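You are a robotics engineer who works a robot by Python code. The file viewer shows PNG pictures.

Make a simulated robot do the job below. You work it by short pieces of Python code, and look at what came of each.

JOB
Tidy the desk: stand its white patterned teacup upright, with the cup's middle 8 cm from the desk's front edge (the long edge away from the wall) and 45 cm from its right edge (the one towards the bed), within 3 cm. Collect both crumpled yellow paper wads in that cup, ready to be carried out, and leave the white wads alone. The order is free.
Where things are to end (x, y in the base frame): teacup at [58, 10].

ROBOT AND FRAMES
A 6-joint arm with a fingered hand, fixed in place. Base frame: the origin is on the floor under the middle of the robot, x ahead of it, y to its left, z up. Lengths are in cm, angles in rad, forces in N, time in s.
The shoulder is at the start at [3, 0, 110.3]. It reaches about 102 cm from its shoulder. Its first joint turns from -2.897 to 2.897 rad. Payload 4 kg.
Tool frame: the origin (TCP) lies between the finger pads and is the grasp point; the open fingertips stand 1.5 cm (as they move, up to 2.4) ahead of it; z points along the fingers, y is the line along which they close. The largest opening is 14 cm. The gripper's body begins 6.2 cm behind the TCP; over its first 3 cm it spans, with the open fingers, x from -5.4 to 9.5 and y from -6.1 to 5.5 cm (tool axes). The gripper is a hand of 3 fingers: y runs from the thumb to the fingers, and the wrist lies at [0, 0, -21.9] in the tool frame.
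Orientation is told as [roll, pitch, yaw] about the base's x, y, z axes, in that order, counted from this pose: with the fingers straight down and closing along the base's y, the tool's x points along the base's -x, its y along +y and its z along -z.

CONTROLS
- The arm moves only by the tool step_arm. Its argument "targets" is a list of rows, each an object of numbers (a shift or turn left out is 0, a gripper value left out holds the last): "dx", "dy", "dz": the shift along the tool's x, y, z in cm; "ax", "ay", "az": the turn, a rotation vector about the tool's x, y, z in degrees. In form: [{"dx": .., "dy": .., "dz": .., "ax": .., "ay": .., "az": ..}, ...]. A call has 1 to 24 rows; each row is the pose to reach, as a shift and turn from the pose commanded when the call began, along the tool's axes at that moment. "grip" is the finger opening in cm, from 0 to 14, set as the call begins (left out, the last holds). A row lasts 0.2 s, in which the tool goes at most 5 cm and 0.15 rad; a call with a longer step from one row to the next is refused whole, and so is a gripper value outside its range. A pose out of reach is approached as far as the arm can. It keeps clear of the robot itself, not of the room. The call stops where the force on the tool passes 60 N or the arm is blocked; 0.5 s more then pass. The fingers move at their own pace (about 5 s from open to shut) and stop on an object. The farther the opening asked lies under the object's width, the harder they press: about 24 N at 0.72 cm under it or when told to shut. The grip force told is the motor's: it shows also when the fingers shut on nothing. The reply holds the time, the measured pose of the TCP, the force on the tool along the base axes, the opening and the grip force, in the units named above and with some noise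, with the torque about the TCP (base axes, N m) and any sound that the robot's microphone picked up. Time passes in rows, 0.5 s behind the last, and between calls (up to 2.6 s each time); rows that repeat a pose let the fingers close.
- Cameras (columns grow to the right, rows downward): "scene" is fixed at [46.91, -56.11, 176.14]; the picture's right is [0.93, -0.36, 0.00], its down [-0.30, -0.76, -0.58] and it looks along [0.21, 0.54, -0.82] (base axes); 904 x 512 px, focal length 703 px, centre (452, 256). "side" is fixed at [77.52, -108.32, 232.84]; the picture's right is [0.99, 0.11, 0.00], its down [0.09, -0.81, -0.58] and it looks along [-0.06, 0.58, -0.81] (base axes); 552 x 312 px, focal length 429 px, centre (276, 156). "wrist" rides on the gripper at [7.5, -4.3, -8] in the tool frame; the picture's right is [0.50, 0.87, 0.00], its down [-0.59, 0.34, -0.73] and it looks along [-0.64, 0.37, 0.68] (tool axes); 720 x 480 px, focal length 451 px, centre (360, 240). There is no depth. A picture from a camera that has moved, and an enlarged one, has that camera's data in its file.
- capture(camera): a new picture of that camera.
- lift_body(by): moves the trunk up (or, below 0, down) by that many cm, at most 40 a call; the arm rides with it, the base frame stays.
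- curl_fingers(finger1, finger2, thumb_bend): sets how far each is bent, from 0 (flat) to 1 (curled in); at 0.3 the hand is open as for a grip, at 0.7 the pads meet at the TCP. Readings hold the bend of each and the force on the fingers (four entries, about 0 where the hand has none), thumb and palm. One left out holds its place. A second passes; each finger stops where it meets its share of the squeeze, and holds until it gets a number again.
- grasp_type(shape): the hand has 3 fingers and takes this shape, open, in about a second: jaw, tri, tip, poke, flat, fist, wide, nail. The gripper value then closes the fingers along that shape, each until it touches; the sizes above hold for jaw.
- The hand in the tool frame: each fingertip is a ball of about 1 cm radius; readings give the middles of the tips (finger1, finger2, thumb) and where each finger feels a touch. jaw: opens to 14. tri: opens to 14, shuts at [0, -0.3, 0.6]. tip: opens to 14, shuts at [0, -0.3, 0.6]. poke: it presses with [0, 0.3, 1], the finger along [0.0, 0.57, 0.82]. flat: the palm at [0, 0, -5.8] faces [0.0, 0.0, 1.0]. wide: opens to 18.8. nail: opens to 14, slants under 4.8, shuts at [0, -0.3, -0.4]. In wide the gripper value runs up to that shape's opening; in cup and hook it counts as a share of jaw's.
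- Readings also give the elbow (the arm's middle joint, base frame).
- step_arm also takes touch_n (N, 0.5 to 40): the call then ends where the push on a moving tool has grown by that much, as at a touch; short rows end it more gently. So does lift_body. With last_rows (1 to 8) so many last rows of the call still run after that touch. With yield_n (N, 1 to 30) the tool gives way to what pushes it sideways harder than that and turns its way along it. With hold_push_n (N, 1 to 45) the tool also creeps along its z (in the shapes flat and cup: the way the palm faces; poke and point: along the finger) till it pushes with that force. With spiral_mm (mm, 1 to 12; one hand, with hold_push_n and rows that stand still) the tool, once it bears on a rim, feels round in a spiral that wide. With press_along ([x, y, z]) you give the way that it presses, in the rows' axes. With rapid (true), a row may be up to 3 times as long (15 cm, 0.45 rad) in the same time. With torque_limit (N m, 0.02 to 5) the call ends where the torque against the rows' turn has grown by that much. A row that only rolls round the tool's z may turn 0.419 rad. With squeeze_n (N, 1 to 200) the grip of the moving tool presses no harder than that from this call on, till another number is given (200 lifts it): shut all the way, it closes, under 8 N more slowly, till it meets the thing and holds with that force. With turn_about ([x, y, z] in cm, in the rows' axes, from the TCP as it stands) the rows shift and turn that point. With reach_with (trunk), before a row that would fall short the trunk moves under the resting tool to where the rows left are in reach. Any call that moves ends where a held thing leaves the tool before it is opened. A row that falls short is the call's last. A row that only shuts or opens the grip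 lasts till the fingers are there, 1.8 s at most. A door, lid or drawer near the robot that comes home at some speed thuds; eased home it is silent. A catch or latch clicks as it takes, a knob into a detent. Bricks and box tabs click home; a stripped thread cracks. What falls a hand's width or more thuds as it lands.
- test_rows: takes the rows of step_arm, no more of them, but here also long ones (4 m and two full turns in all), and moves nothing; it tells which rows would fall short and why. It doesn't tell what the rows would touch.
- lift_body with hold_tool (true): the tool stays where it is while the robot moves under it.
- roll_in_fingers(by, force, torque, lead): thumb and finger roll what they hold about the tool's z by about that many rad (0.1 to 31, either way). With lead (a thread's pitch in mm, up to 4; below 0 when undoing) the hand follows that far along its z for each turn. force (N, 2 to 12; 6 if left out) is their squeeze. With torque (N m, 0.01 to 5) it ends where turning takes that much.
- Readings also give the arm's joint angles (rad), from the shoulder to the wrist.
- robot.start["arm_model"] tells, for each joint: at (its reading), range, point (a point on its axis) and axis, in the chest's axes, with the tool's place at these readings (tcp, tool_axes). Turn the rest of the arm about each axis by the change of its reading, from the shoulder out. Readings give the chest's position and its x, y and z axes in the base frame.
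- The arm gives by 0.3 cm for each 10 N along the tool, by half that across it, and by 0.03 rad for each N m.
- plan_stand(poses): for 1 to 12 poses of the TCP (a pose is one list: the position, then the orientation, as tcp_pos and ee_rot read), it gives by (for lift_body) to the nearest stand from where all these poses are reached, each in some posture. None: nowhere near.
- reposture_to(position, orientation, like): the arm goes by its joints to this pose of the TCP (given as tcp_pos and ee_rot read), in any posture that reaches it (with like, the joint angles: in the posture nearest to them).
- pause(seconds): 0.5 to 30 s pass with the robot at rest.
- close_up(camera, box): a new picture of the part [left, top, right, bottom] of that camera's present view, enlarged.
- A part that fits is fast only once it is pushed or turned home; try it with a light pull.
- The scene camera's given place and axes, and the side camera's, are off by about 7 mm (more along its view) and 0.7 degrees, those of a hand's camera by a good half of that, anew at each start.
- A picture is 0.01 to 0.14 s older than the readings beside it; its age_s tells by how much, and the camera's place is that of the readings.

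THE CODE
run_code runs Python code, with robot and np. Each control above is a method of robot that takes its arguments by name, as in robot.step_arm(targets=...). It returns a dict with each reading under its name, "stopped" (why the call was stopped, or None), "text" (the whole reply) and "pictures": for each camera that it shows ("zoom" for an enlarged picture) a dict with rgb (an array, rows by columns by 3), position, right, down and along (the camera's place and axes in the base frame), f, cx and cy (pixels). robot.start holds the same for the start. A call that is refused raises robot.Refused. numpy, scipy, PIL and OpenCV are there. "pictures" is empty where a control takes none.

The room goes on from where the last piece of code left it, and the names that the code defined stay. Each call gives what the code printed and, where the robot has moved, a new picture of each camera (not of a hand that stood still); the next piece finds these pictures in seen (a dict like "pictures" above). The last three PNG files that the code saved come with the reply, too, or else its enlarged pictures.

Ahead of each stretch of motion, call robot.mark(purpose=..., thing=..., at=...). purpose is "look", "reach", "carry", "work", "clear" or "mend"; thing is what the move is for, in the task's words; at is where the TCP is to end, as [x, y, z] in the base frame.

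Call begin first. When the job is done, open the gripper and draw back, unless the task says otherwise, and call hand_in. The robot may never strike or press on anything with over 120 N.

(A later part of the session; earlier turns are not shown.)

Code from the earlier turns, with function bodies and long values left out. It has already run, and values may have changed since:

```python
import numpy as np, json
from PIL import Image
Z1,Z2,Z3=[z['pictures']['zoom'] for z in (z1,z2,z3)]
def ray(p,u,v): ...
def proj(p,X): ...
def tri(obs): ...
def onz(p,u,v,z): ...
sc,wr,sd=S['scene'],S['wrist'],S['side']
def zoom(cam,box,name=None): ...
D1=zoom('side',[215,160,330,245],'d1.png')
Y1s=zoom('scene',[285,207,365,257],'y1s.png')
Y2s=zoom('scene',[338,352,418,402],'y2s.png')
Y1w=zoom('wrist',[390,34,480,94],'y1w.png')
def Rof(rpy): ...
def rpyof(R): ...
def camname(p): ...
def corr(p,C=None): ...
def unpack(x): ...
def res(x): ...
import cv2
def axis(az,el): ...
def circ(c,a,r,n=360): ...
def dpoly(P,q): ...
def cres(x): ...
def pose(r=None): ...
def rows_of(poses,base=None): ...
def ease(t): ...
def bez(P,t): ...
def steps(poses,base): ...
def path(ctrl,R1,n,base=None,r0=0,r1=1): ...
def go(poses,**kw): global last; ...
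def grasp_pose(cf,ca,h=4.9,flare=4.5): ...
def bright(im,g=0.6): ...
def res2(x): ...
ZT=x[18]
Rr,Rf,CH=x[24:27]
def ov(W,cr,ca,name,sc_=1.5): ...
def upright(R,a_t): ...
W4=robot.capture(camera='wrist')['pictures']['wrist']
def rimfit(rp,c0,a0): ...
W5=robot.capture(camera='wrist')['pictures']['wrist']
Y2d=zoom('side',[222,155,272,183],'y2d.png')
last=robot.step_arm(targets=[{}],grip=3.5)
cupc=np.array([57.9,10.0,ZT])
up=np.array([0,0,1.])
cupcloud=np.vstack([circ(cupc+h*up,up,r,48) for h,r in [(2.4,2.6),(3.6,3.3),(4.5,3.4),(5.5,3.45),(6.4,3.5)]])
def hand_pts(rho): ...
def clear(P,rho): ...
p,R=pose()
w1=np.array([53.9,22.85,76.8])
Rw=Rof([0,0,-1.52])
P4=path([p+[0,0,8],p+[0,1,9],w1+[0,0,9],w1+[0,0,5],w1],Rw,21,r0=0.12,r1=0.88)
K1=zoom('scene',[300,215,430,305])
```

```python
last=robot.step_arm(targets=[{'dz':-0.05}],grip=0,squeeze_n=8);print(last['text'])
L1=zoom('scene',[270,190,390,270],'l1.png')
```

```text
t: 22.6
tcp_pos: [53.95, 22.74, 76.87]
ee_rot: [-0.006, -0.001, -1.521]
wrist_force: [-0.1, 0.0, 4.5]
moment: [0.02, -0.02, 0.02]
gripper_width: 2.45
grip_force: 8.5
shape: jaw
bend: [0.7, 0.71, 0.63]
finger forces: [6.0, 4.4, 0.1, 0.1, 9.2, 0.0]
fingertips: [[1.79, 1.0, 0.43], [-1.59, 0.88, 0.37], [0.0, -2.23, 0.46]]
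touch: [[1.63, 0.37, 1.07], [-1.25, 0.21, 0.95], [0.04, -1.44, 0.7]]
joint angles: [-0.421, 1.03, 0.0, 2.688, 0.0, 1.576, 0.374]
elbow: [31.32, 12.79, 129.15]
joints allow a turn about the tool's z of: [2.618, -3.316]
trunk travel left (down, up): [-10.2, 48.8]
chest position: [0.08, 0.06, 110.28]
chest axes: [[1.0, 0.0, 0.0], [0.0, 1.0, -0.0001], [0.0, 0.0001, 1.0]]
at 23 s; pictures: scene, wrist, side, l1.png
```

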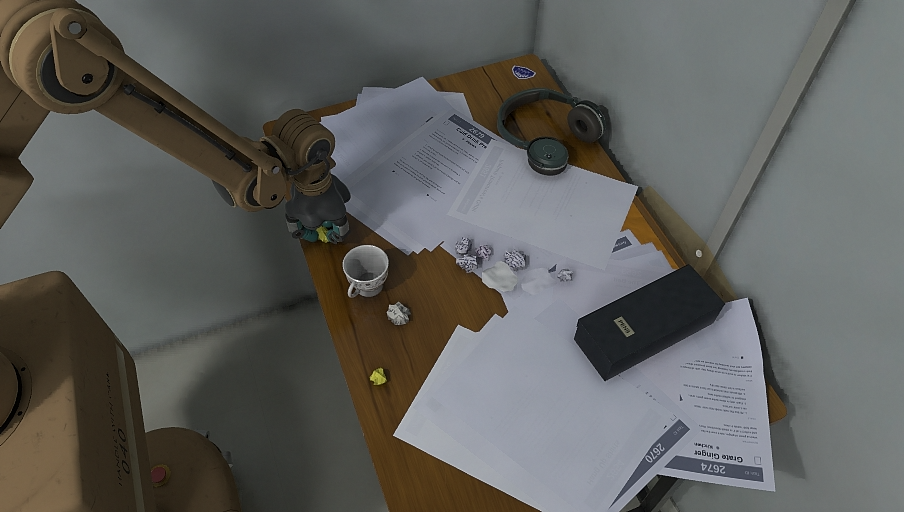

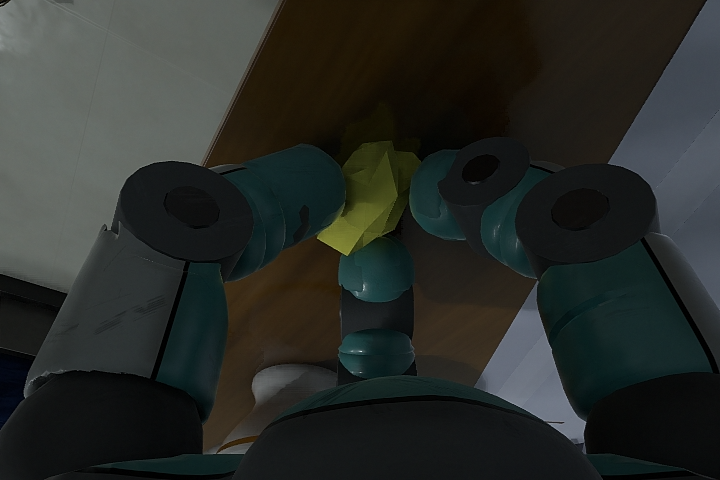

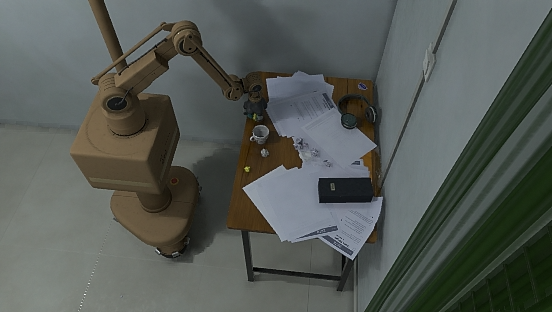

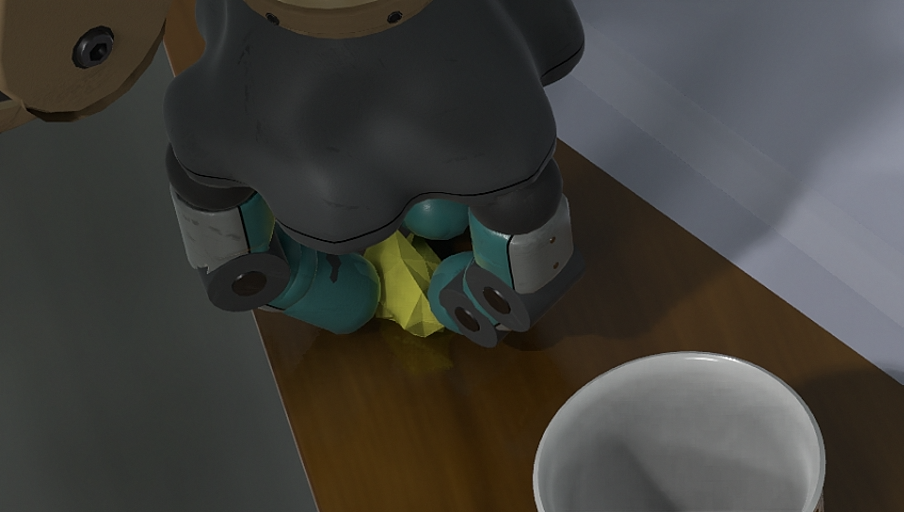

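```python
p,R=pose()
drop=np.array([58.1,10.0,83.5])
robot.mark(purpose='carry',thing='crumpled yellow paper wad',at=[float(v) for v in drop])
go([(p+[0.1*d,0,d],Rw) for d in (0.4,1.0,1.8)])
L1=zoom('scene',[270,190,390,270],'l1.png')
```

```text
t: 23.7
tcp_pos: [54.06, 22.81, 78.5]
ee_rot: [0.0, 0.002, -1.519]
wrist_force: [0.0, 0.2, 0.2]
moment: [-0.03, -0.02, -0.02]
gripper_width: 2.39
grip_force: 7.6
shape: jaw
bend: [0.69, 0.71, 0.63]
finger forces: [5.0, 4.0, 0.0, 0.0, 7.1, 0.0]
fingertips: [[1.79, 1.0, 0.43], [-1.56, 0.92, 0.43], [-0.03, -1.95, 0.43]]
touch: [[1.66, 0.34, 1.31], [-1.27, 0.2, 0.91], [-0.03, -1.31, 0.7]]
joint angles: [-0.421, 0.988, 0.0, 2.662, 0.0, 1.569, 0.367]
elbow: [30.64, 12.37, 130.36]
joints allow a turn about the tool's z of: [2.618, -3.316]
trunk travel left (down, up): [-10.2, 48.8]
chest position: [0.11, 0.08, 110.28]
chest axes: [[1.0, 0.0, -0.0004], [0.0, 1.0, -0.0003], [0.0004, 0.0003, 1.0]]
at 24 s; pictures: scene, wrist, side, l1.png
```

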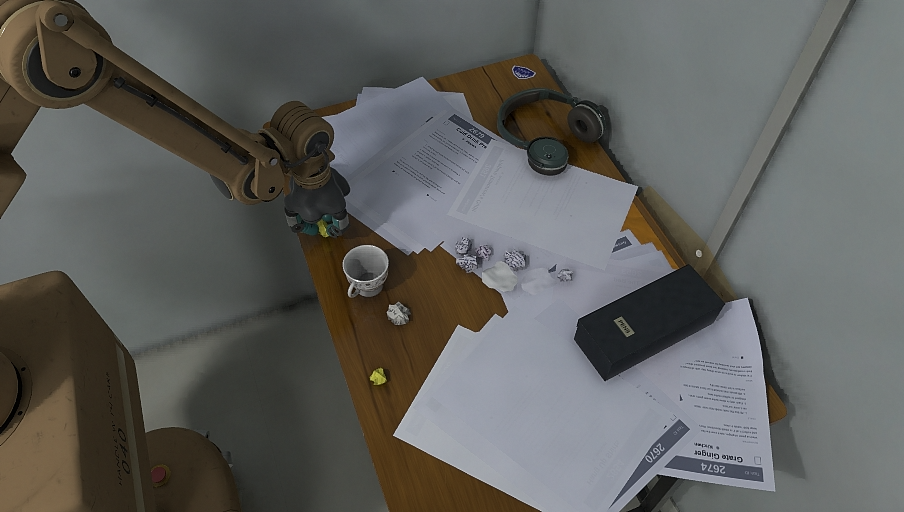

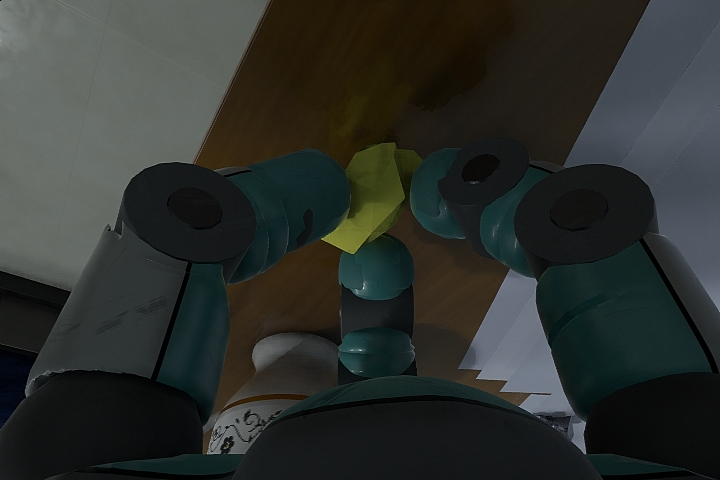

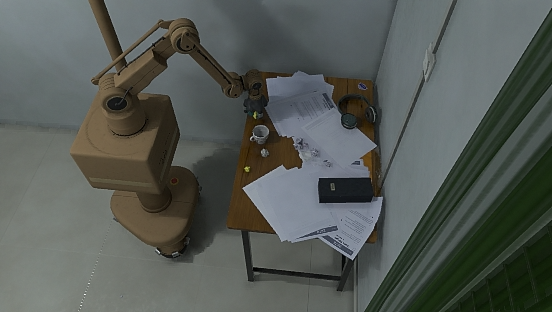

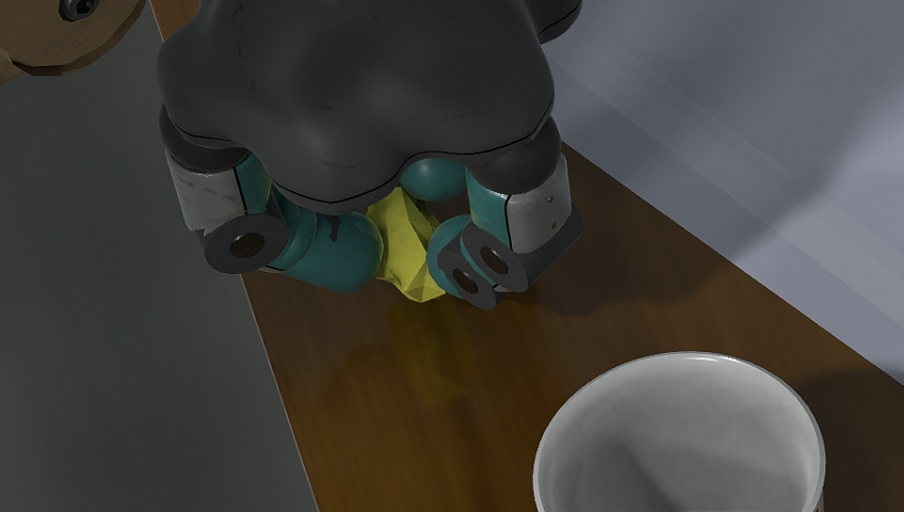

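```python
a=seen['wrist']['rgb'];c=robot.capture(camera='wrist');b=c['pictures']['wrist']['rgb'];print(c['text'])
im=np.hstack([bright(a[110:300,280:480]),bright(b[110:300,280:480])])
Image.fromarray(cv2.resize(im,None,fx=3,fy=3,interpolation=cv2.INTER_CUBIC)).save('cmp.png')
def ymask(a):
    a=a.astype(int);return (a[...,0]-a[...,2]>25)&(a[...,1]>=a[...,0]-4)
for i in (a,b):
    m=ymask(i[110:300,280:480]);print(m.sum(),np.argwhere(m).mean(0))
```

```text
taken
5208 [84.972 92.659]
5286 [84.835 92.901]
at 24 s; pictures: cmp.png
```

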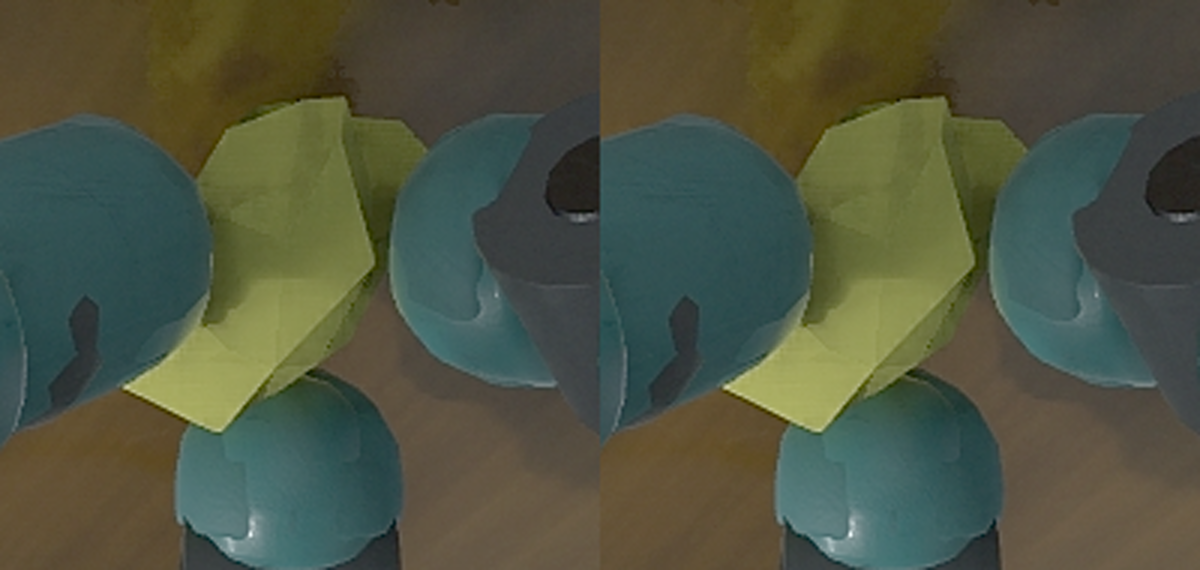

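```python
p,R=pose()
drop=np.array([58.1,10.0,83.6])
P5=path([p+[1.5,0,6],drop+[0,7,4],drop+[0,0,3.5],drop],Rw,12)
print(steps(P5,pose()),clear(P5,2.0));print(np.array([q for q,_ in P5]))
robot.mark(purpose='carry',thing='crumpled yellow paper wad',at=[float(v) for v in drop])
go(P5)
K1=zoom('scene',[300,215,430,305],'k1.png')
```

```text
(np.float64(2.14828776900769), 0.00023162971911492482) [4.5, 4.4, 4.3, 4.0, 3.4, 3.0, 3.0, 2.9, 2.5, 2.0, 1.4, 0.9]
[[54.384 22.72  79.69 ]
 [54.849 22.338 81.132]
 [55.427 21.533 82.636]
 [56.06  20.258 84.021]
 [56.678 18.571 85.137]
 [57.213 16.628 85.881]
 [57.618 14.647 86.204]
 [57.883 12.863 86.115]
 [58.025 11.464 85.683]
 [58.084 10.552 85.02 ]
 [58.099 10.107 84.273]
 [58.1   10.    83.6  ]]
t: 26.6
tcp_pos: [58.12, 10.05, 83.78]
ee_rot: [0.002, 0.002, -1.519]
wrist_force: [-0.3, -0.7, -0.4]
moment: [-0.02, -0.05, 0.04]
gripper_width: 2.46
grip_force: 6.1
shape: jaw
bend: [0.69, 0.7, 0.63]
finger forces: [3.3, 1.5, 0.1, 0.0, 4.0, 0.0]
fingertips: [[1.92, 1.11, 0.42], [-1.64, 1.02, 0.4], [0.04, -1.9, 0.34]]
touch: [[1.72, 0.48, 1.39], [-1.33, 0.18, 0.8], [0.03, -1.21, 0.66]]
joint angles: [-0.18, 0.866, 0.0, 2.567, 0.002, 1.569, 0.126]
elbow: [30.47, 4.67, 133.84]
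joints allow a turn about the tool's z of: [2.793, -3.142]
trunk travel left (down, up): [-10.2, 48.8]
chest position: [0.1, 0.06, 110.29]
chest axes: [[1.0, 0.0, -0.0002], [0.0, 1.0, -0.0001], [0.0002, 0.0001, 1.0]]
at 27 s; pictures: scene, wrist, side, k1.png
```

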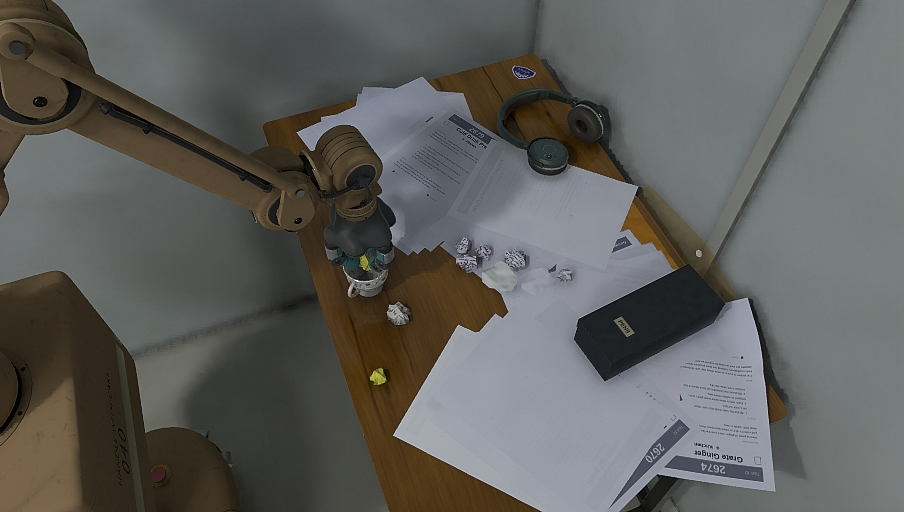

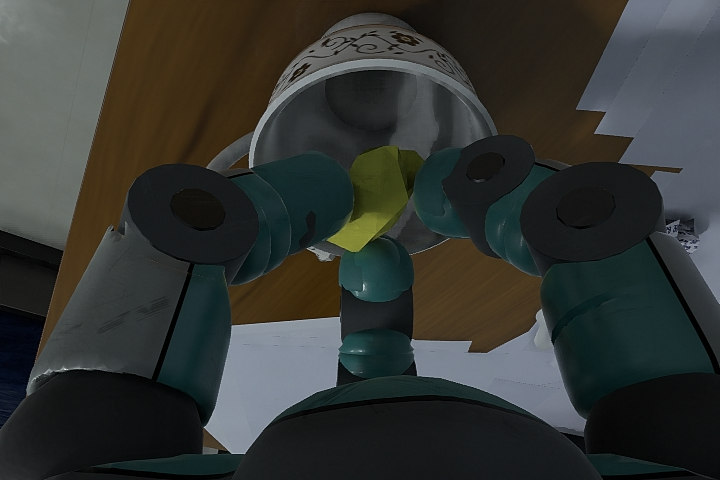

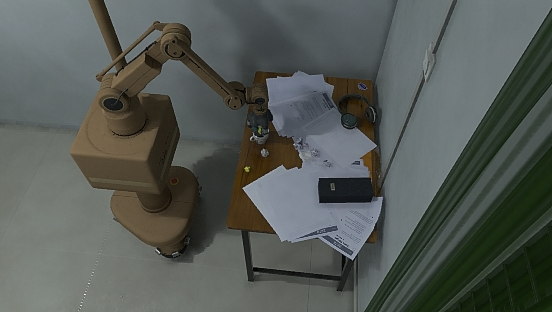

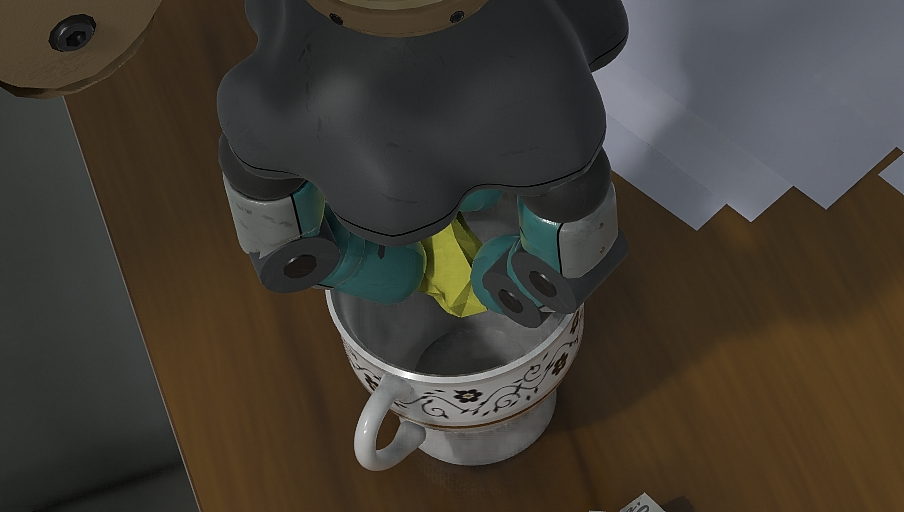

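```python
p,R=pose()
robot.mark(purpose='clear',thing='crumpled yellow paper wad',at=[float(v) for v in p])
last=robot.step_arm(targets=[{}],grip=4.2);print(last['text'])
K1=zoom('scene',[300,215,430,305],'k1.png')
Y2b=zoom('scene',[348,360,408,394]);Image.fromarray(bright(Y2b['rgb'],.8)).save('y2b.png')
for a,b in [((374,287),(246,154)),((455,261),(275,157)),((494,247),(289,156)),((502,222),(297,149)),((431,197),(273,133)),((545,296),(304,185)),((407,334),(253,178)),((480,160),(305,129)),((502,176),(307,138))]:
    print(tri([(corr(Y2s),*a),(corr(Y2d),*b)]))
```

```text
t: 27.7
tcp_pos: [58.14, 10.08, 83.74]
ee_rot: [0.002, 0.002, -1.519]
wrist_force: [-0.3, 0.4, -0.1]
mean force: [-0.04, -0.08, -0.05]
moment: [0.0, 0.02, -0.01]
gripper_width: 4.14
grip_force: 0.1
shape: jaw
bend: [0.58, 0.59, 0.58]
finger forces: [0.0, 0.0, 0.0, 0.0, 0.0, 0.0]
fingertips: [[2.64, 1.67, 0.5], [-2.54, 1.47, 0.43], [0.02, -3.06, 0.5]]
joint angles: [-0.18, 0.866, 0.0, 2.567, 0.002, 1.569, 0.127]
elbow: [30.37, 4.84, 134.03]
joints allow a turn about the tool's z of: [2.793, -3.142]
trunk travel left (down, up): [-10.2, 48.8]
chest position: [0.1, 0.06, 110.29]
chest axes: [[1.0, 0.0, -0.0003], [0.0, 1.0, -0.0001], [0.0003, 0.0001, 1.0]]
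(array([52.705, -7.257, 76.231]), [0.02, 0.02])
(array([53.927, -7.474, 76.564]), [0.0, 0.0])
(array([54.519, -7.645, 76.961]), [0.02, 0.02])
(array([54.77 , -7.257, 76.898]), [0.04, 0.04])
(array([53.829, -6.79 , 77.331]), [0.06, 0.06])
(array([55.089, -7.962, 75.45 ]), [0.02, 0.02])
(array([52.987, -7.66 , 75.162]), [0.01, 0.01])
(array([54.842, -5.79 , 76.143]), [0.04, 0.04])
(array([55.029, -6.306, 76.354]), [0.0, 0.0])
at 28 s; pictures: scene, wrist, side, k1.png, y2b.png
```

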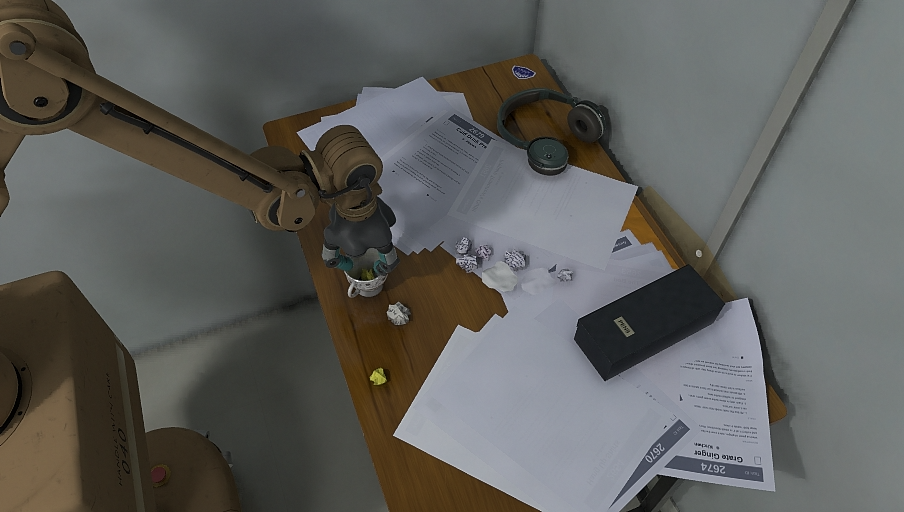

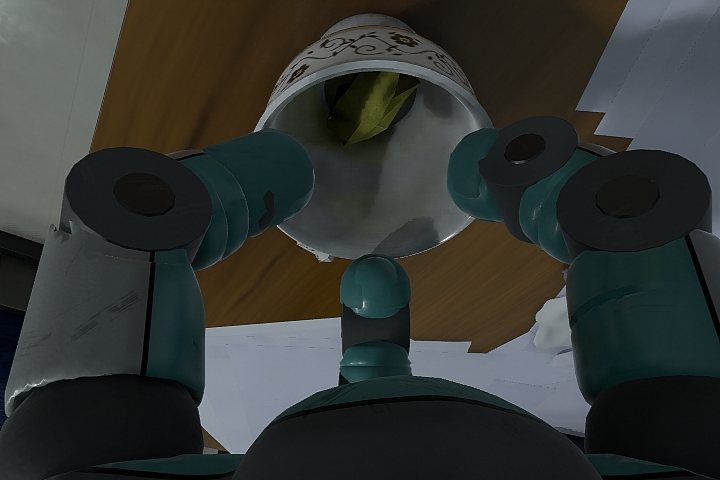

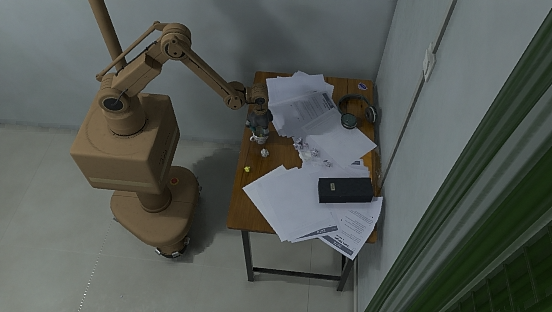

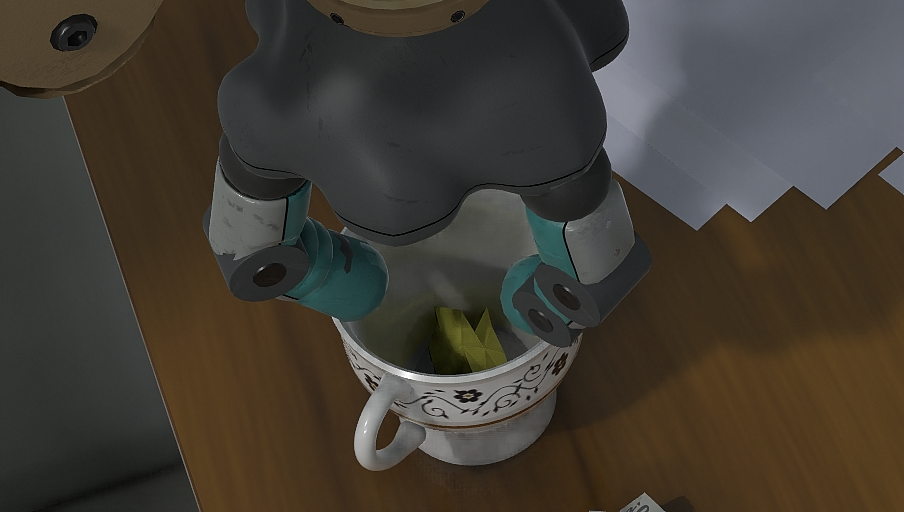

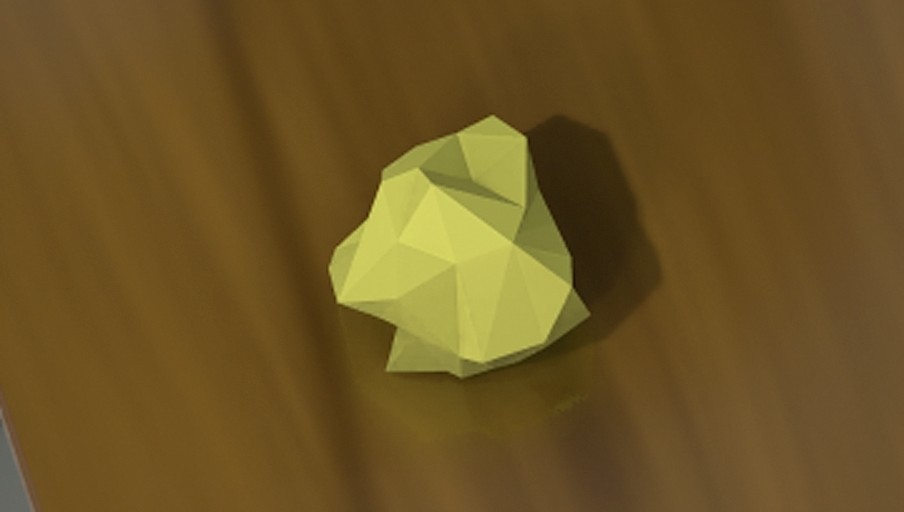

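```python
p,R=pose()
cupcloud=np.vstack([cupcloud,[cupc+h*up+r*axis(np.radians(226),0) for h,r in [(3.5,4.9),(4.5,5.9),(5.5,6.1),(6.3,5.2)]]])
w2=np.array([54.1,-7.05,76.8]);Rw2=Rof([0,0,-0.5])
P6=path([p+[0,-2,3],w2+[0.5,2,11],w2+[0,0,7],w2],Rw2,15,r0=0.05,r1=0.85)
print(steps(P6,pose()),clear(P6,3.4))
t=robot.test_rows(targets=rows_of(P6));print(t['text'])
if 'every row' in t['text'] and min(clear(P6,3.4))>0.7:
    robot.mark(purpose='reach',thing='crumpled yellow paper wad',at=[float(v) for v in w2])
    go(P6,grip=4.6)
    L2=zoom('scene',[320,330,440,410],'l2.png')
```

```text
(np.float64(2.249923726509525), 0.1060520621843355) [1.0, 1.5, 2.2, 2.8, 2.9, 3.1, 4.1, 5.0, 5.7, 6.2, 6.6, 6.9, 6.9, 7.1, 7.2]
every row is in reach
fingertips at the last pose, as now bent (base frame): [[52.5, -4.5, 76.4], [57.1, -7.1, 76.4], [52.6, -9.9, 76.4]]
t: 31.2
tcp_pos: [54.08, -7.21, 76.84]
ee_rot: [-0.001, 0.001, -0.502]
wrist_force: [-0.4, -0.6, -1.0]
moment: [-0.03, -0.03, -0.01]
gripper_width: 4.6
grip_force: 0.1
shape: jaw
bend: [0.57, 0.57, 0.57]
finger forces: [0.0, 0.0, 0.0, 0.0, 0.0, 0.0]
fingertips: [[2.89, 1.75, 0.62], [-2.9, 1.75, 0.54], [-0.01, -3.34, 0.44]]
joint angles: [0.14, 0.983, 0.0, 2.803, 0.0, 1.569, -1.208]
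elbow: [33.06, -4.29, 130.8]
joints allow a turn about the tool's z of: [4.189, -1.745]
trunk travel left (down, up): [-10.2, 48.8]
chest position: [0.1, 0.06, 110.29]
chest axes: [[1.0, 0.0, -0.0003], [0.0, 1.0, -0.0001], [0.0003, 0.0001, 1.0]]
at 31 s; pictures: scene, wrist, side, l2.png
```

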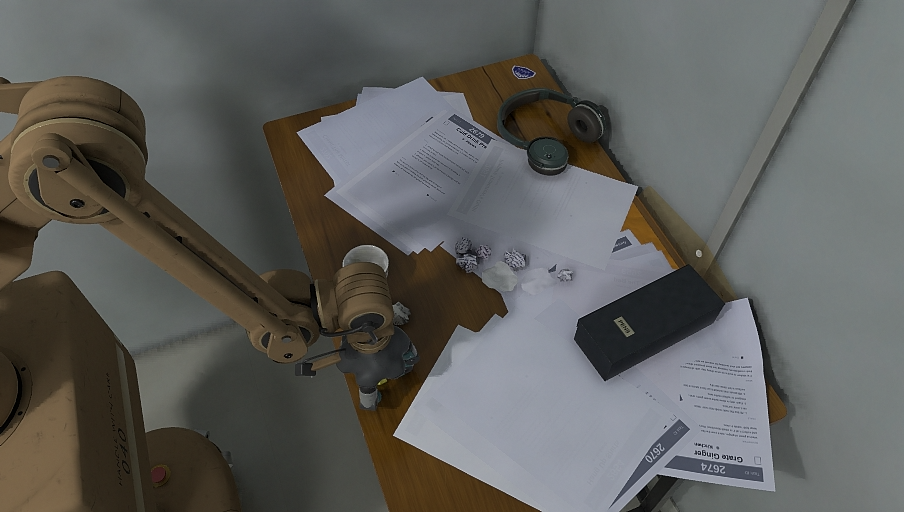

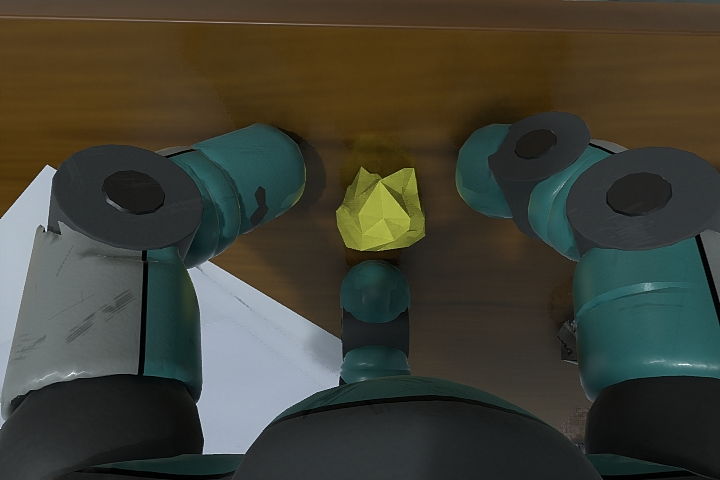

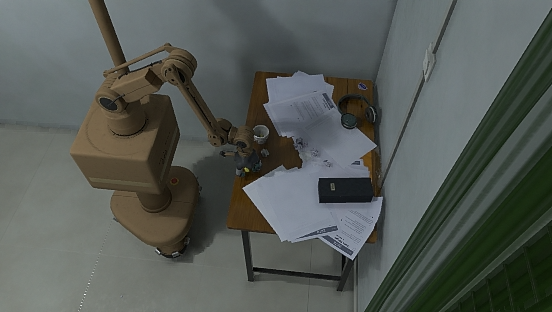

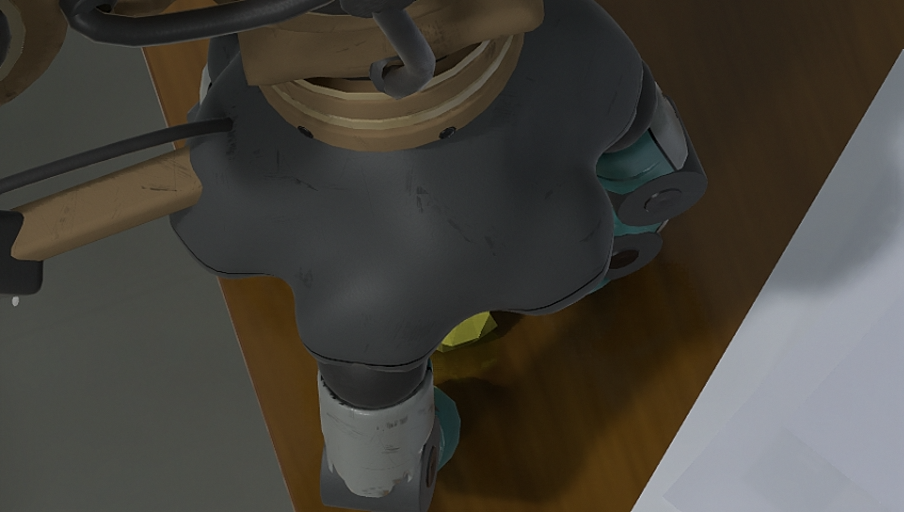

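```python
W7=seen['wrist']
print('front edge',[onz(corr(W7),u,v,ZT) for u,v in [(0,18),(360,27),(719,35)]])
last=robot.step_arm(targets=[{'dz':0.05}],grip=0,squeeze_n=8);print(last['text'])
```

```text
front edge [array([ 49.261, -15.345,  75.055]), array([49.288, -7.615, 75.055]), array([49.294,  0.248, 75.055])]
t: 32.8
tcp_pos: [53.92, -7.14, 77.13]
ee_rot: [0.003, 0.001, -0.502]
wrist_force: [0.5, 2.6, 7.2]
moment: [0.11, 0.01, 0.02]
gripper_width: 1.8
grip_force: 8.5
shape: jaw
bend: [0.61, 0.61, 0.65]
finger forces: [10.5, 11.3, 0.0, 0.0, 6.7, 0.0]
fingertips: [[1.62, 0.92, 0.94], [-1.59, 0.93, 0.92], [-0.02, -1.89, 0.48]]
touch: [[1.35, 0.64, 1.53], [-1.18, 0.65, 1.24], [-0.16, -1.1, 0.61]]
joint angles: [0.14, 0.979, 0.0, 2.798, 0.003, 1.569, -1.208]
elbow: [33.15, -4.14, 130.51]
joints allow a turn about the tool's z of: [4.189, -1.745]
trunk travel left (down, up): [-10.2, 48.8]
chest position: [0.05, 0.07, 110.29]
chest axes: [[1.0, 0.0001, 0.0003], [-0.0001, 1.0, -0.0002], [-0.0003, 0.0002, 1.0]]
at 33 s; pictures: scene, wrist, side
```

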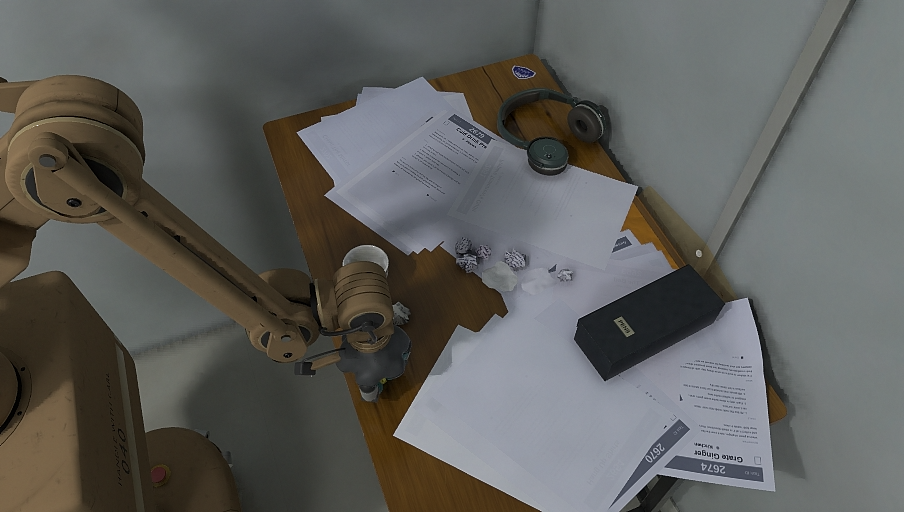

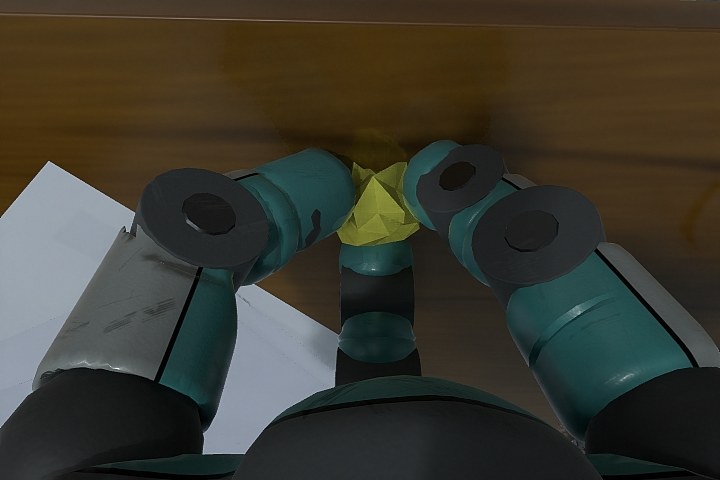

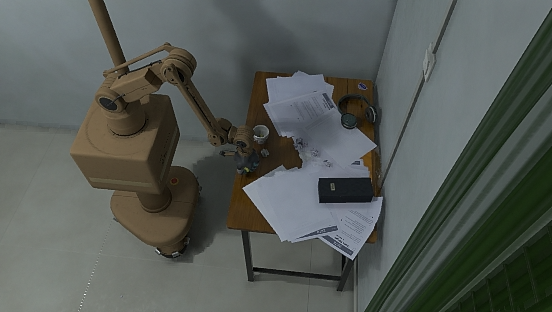

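```python
base=(np.array([54.05,-7.15,76.82]),Rof([0,0.001,-0.502]));p=base[0]
drop=np.array([57.95,10.0,83.8])
P7=path([p+[0,0,4],p+[0.5,0,10],drop+[-0.5,-7,4],drop+[0,0,3],drop],Rw2,16,base=base)
print(steps(P7,base),clear(P7,2.0))
robot.mark(purpose='carry',thing='crumpled yellow paper wad',at=[float(v) for v in drop])
last=robot.step_arm(targets=rows_of(P7,base));print(last['text'])
K1=zoom('scene',[300,215,430,305],'k1.png')
```

```text
(np.float64(2.355197310980678), 0.0001741468899037617) [8.2, 8.1, 8.0, 7.8, 7.6, 7.1, 6.4, 5.4, 4.3, 3.5, 3.2, 2.8, 2.3, 1.9, 1.5, 1.1]
t: 36.6
tcp_pos: [57.93, 10.13, 83.79]
ee_rot: [-0.001, 0.0, -0.502]
wrist_force: [-0.2, -0.4, 0.0]
moment: [0.02, 0.0, -0.01]
gripper_width: 1.86
grip_force: 8.2
shape: jaw
bend: [0.62, 0.61, 0.64]
finger forces: [6.8, 7.6, 0.0, 0.1, 7.0, 0.0]
fingertips: [[1.62, 0.92, 0.94], [-1.59, 0.93, 0.92], [-0.02, -1.89, 0.48]]
touch: [[0.88, 0.56, 1.04], [-0.86, 0.52, 0.9], [-0.12, -1.19, 0.53]]
joint angles: [-0.182, 0.862, 0.0, 2.573, -0.002, 1.569, -0.887]
elbow: [30.18, 4.87, 133.99]
joints allow a turn about the tool's z of: [3.84, -2.094]
trunk travel left (down, up): [-10.2, 48.8]
chest position: [0.09, 0.07, 110.29]
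chest axes: [[1.0, 0.0, -0.0002], [0.0, 1.0, -0.0002], [0.0002, 0.0002, 1.0]]
at 37 s; pictures: scene, wrist, side, k1.png
```

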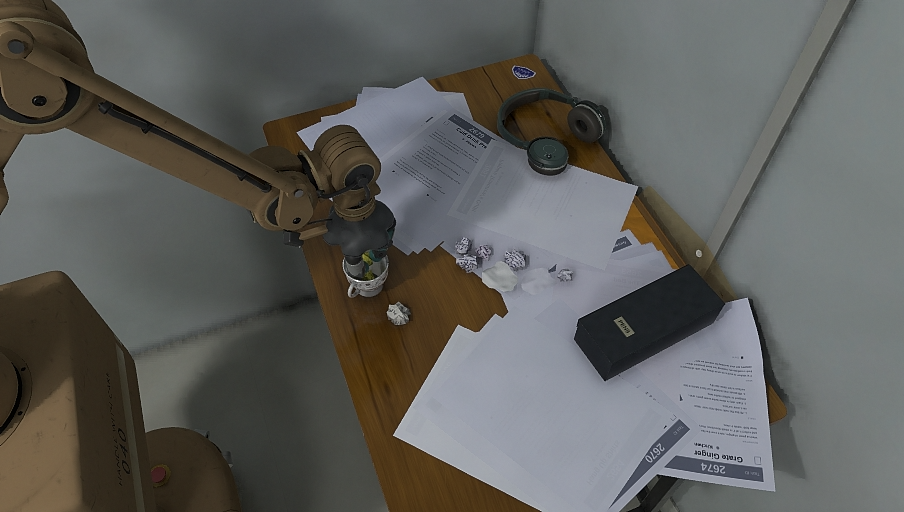

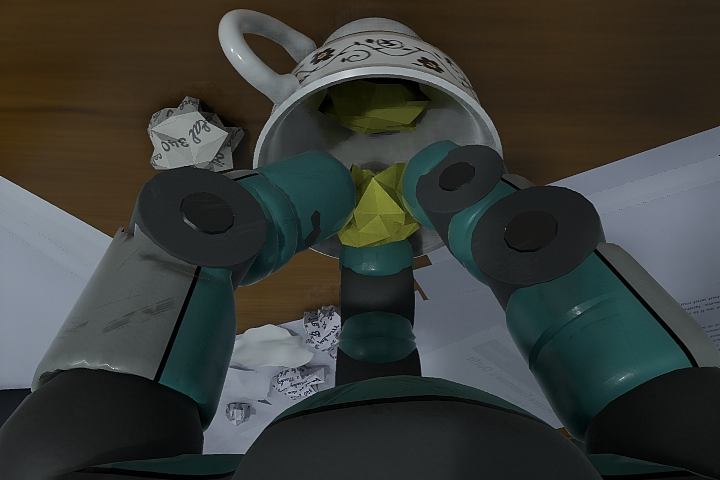

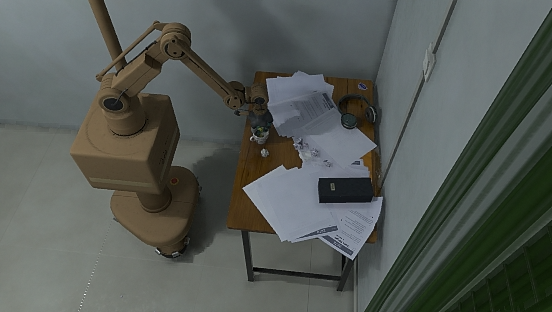

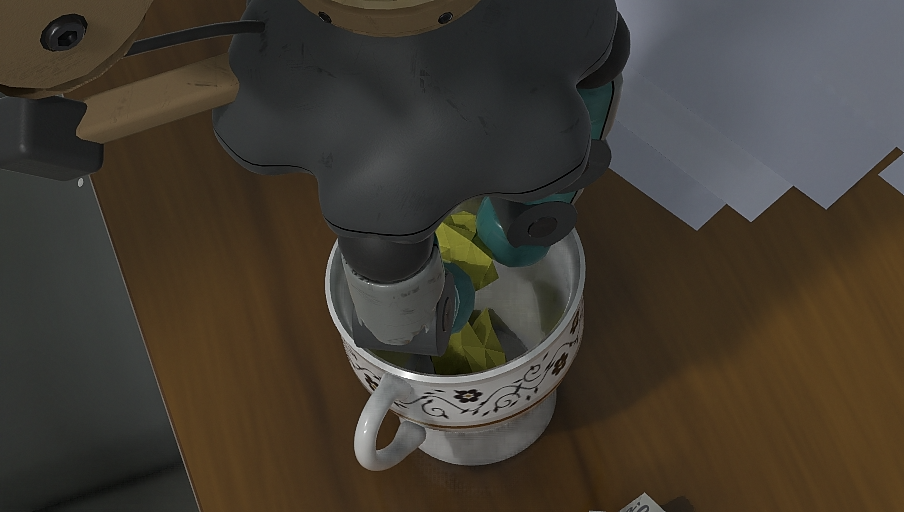

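```python
p,R=pose()
robot.mark(purpose='clear',thing='crumpled yellow paper wad',at=[float(v) for v in p])
last=robot.step_arm(targets=[{}],grip=4.2);print(last['text'])
```

```text
t: 38.0
tcp_pos: [57.94, 10.12, 83.79]
ee_rot: [-0.001, 0.0, -0.502]
wrist_force: [-0.6, -0.4, -0.3]
mean force: [-0.22, -0.17, 0.22]
moment: [0.04, 0.01, 0.0]
gripper_width: 4.09
grip_force: 0.1
shape: jaw
bend: [0.58, 0.59, 0.58]
finger forces: [0.0, 0.1, 0.0, 0.0, 0.0, 0.0]
fingertips: [[2.72, 1.49, 0.58], [-2.72, 1.52, 0.51], [-0.03, -3.08, 0.68]]
joint angles: [-0.182, 0.862, 0.0, 2.573, -0.002, 1.569, -0.887]
elbow: [30.18, 4.87, 133.99]
joints allow a turn about the tool's z of: [3.84, -2.094]
trunk travel left (down, up): [-10.2, 48.8]
chest position: [0.1, 0.06, 110.29]
chest axes: [[1.0, 0.0, -0.0003], [0.0, 1.0, -0.0001], [0.0003, 0.0001, 1.0]]
at 38 s; pictures: scene, wrist, side
```

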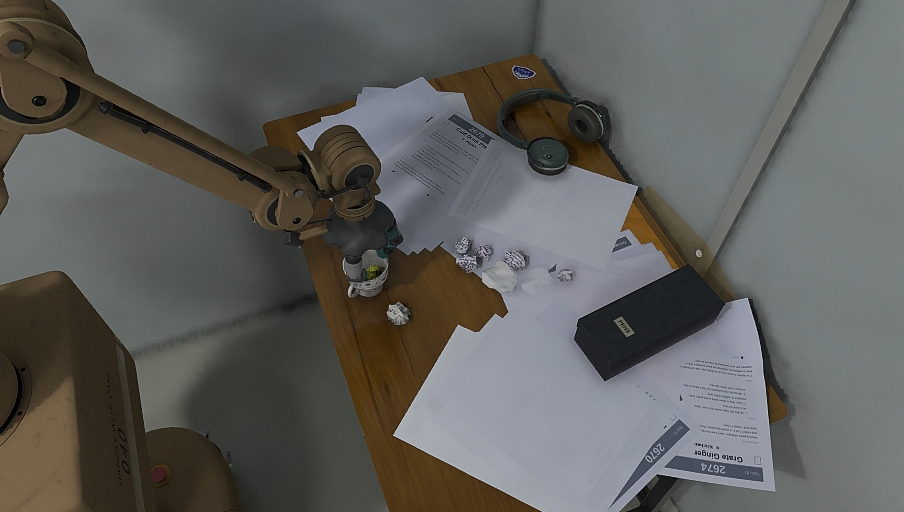

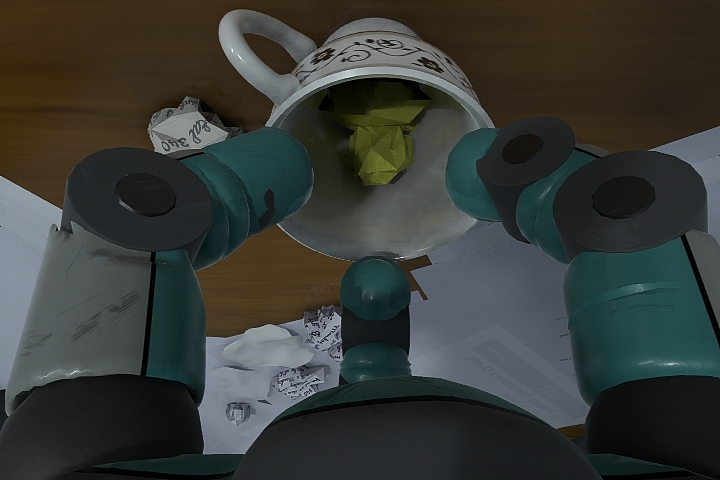

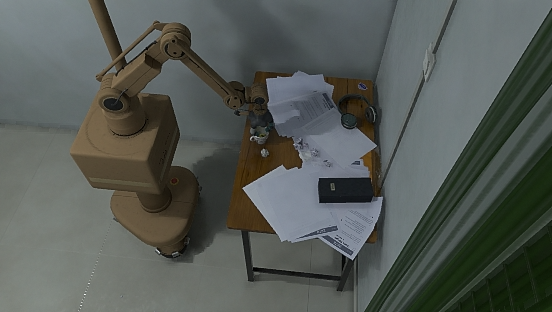

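```python
p,R=pose();end=np.array([50,10.2,103.])
robot.mark(purpose='clear',thing='white patterned teacup',at=[float(v) for v in end])
go(path([p+[0,0,10],end],R,14),grip=14)
K1=zoom('scene',[300,215,430,305]);ov(K1,cupc+CH*up,up,'k1.png',1)
F=robot.capture(camera='scene')['pictures']['scene']
Image.fromarray(((F['rgb'].astype(int)+sc['rgb'])//2).astype(np.uint8)).save('blend.png')
print('right edge',onz(corr(D1),120,248,ZT),onz(corr(D1),280,265,ZT))
```

```text
t: 41.3
tcp_pos: [50.03, 10.14, 102.95]
ee_rot: [-0.001, -0.002, -0.502]
wrist_force: [-0.5, 0.7, 0.1]
moment: [0.05, 0.02, -0.04]
gripper_width: 13.91
grip_force: 0.0
shape: jaw
bend: [0.3, 0.3, 0.31]
finger forces: [0.1, 0.0, 0.0, 0.0, 0.0, 0.1]
fingertips: [[7.02, 3.98, 0.55], [-7.0, 4.01, 0.53], [0.0, -7.99, 0.51]]
joint angles: [-0.213, 0.309, 0.0, 2.211, -0.002, 1.569, -0.853]
elbow: [13.88, 2.33, 145.06]
joints allow a turn about the tool's z of: [3.84, -2.094]
trunk travel left (down, up): [-10.2, 48.8]
chest position: [0.11, 0.07, 110.28]
chest axes: [[1.0, 0.0, -0.0004], [0.0, 1.0, -0.0002], [0.0004, 0.0002, 1.0]]
right edge [ 51.023 -35.132  75.055] [ 68.708 -35.278  75.055]
at 41 s; pictures: scene, wrist, side, k1.png, blend.png
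```

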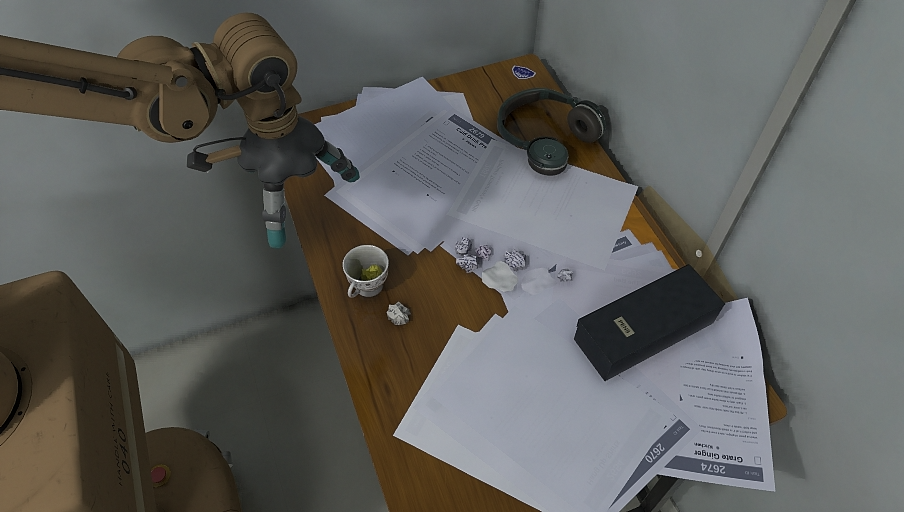

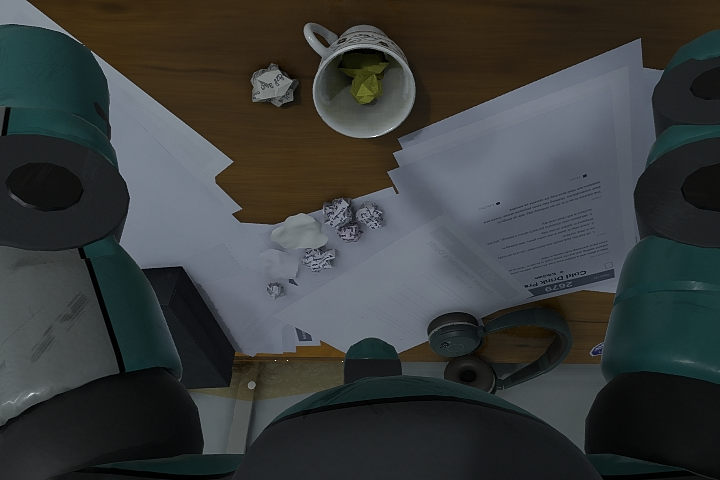

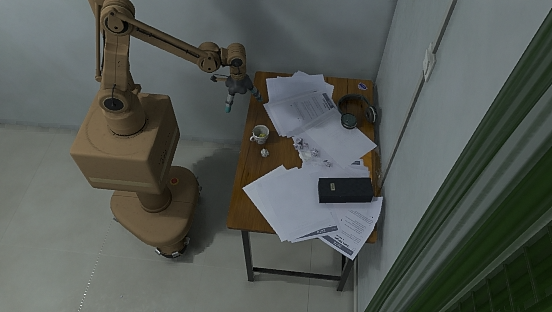

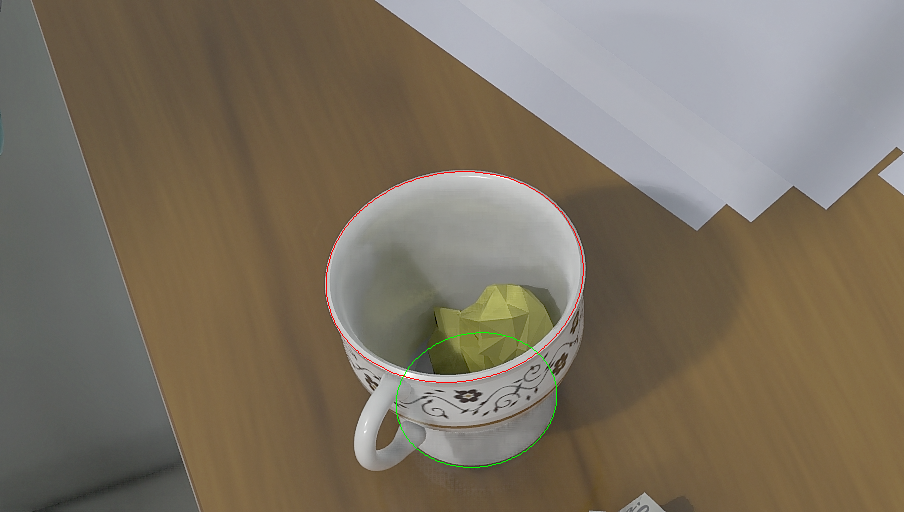

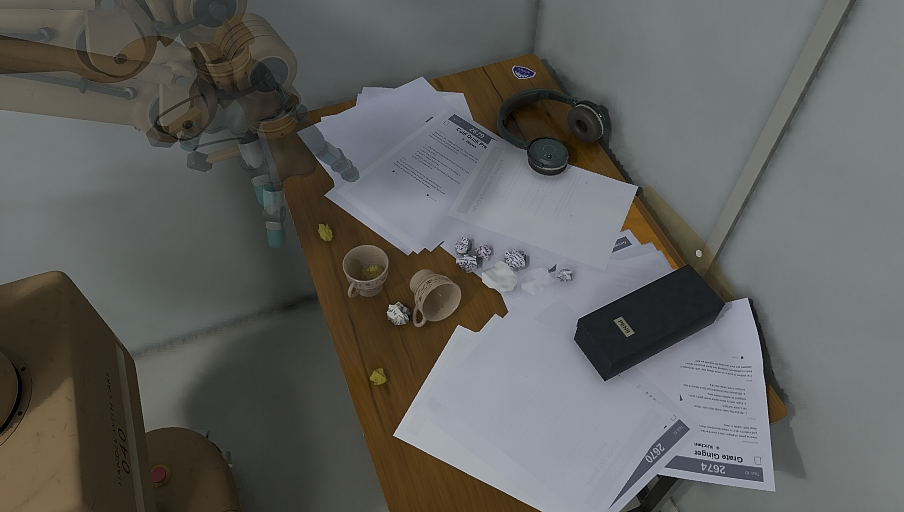

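Request:
hand_in()

```text
Handed in.
```

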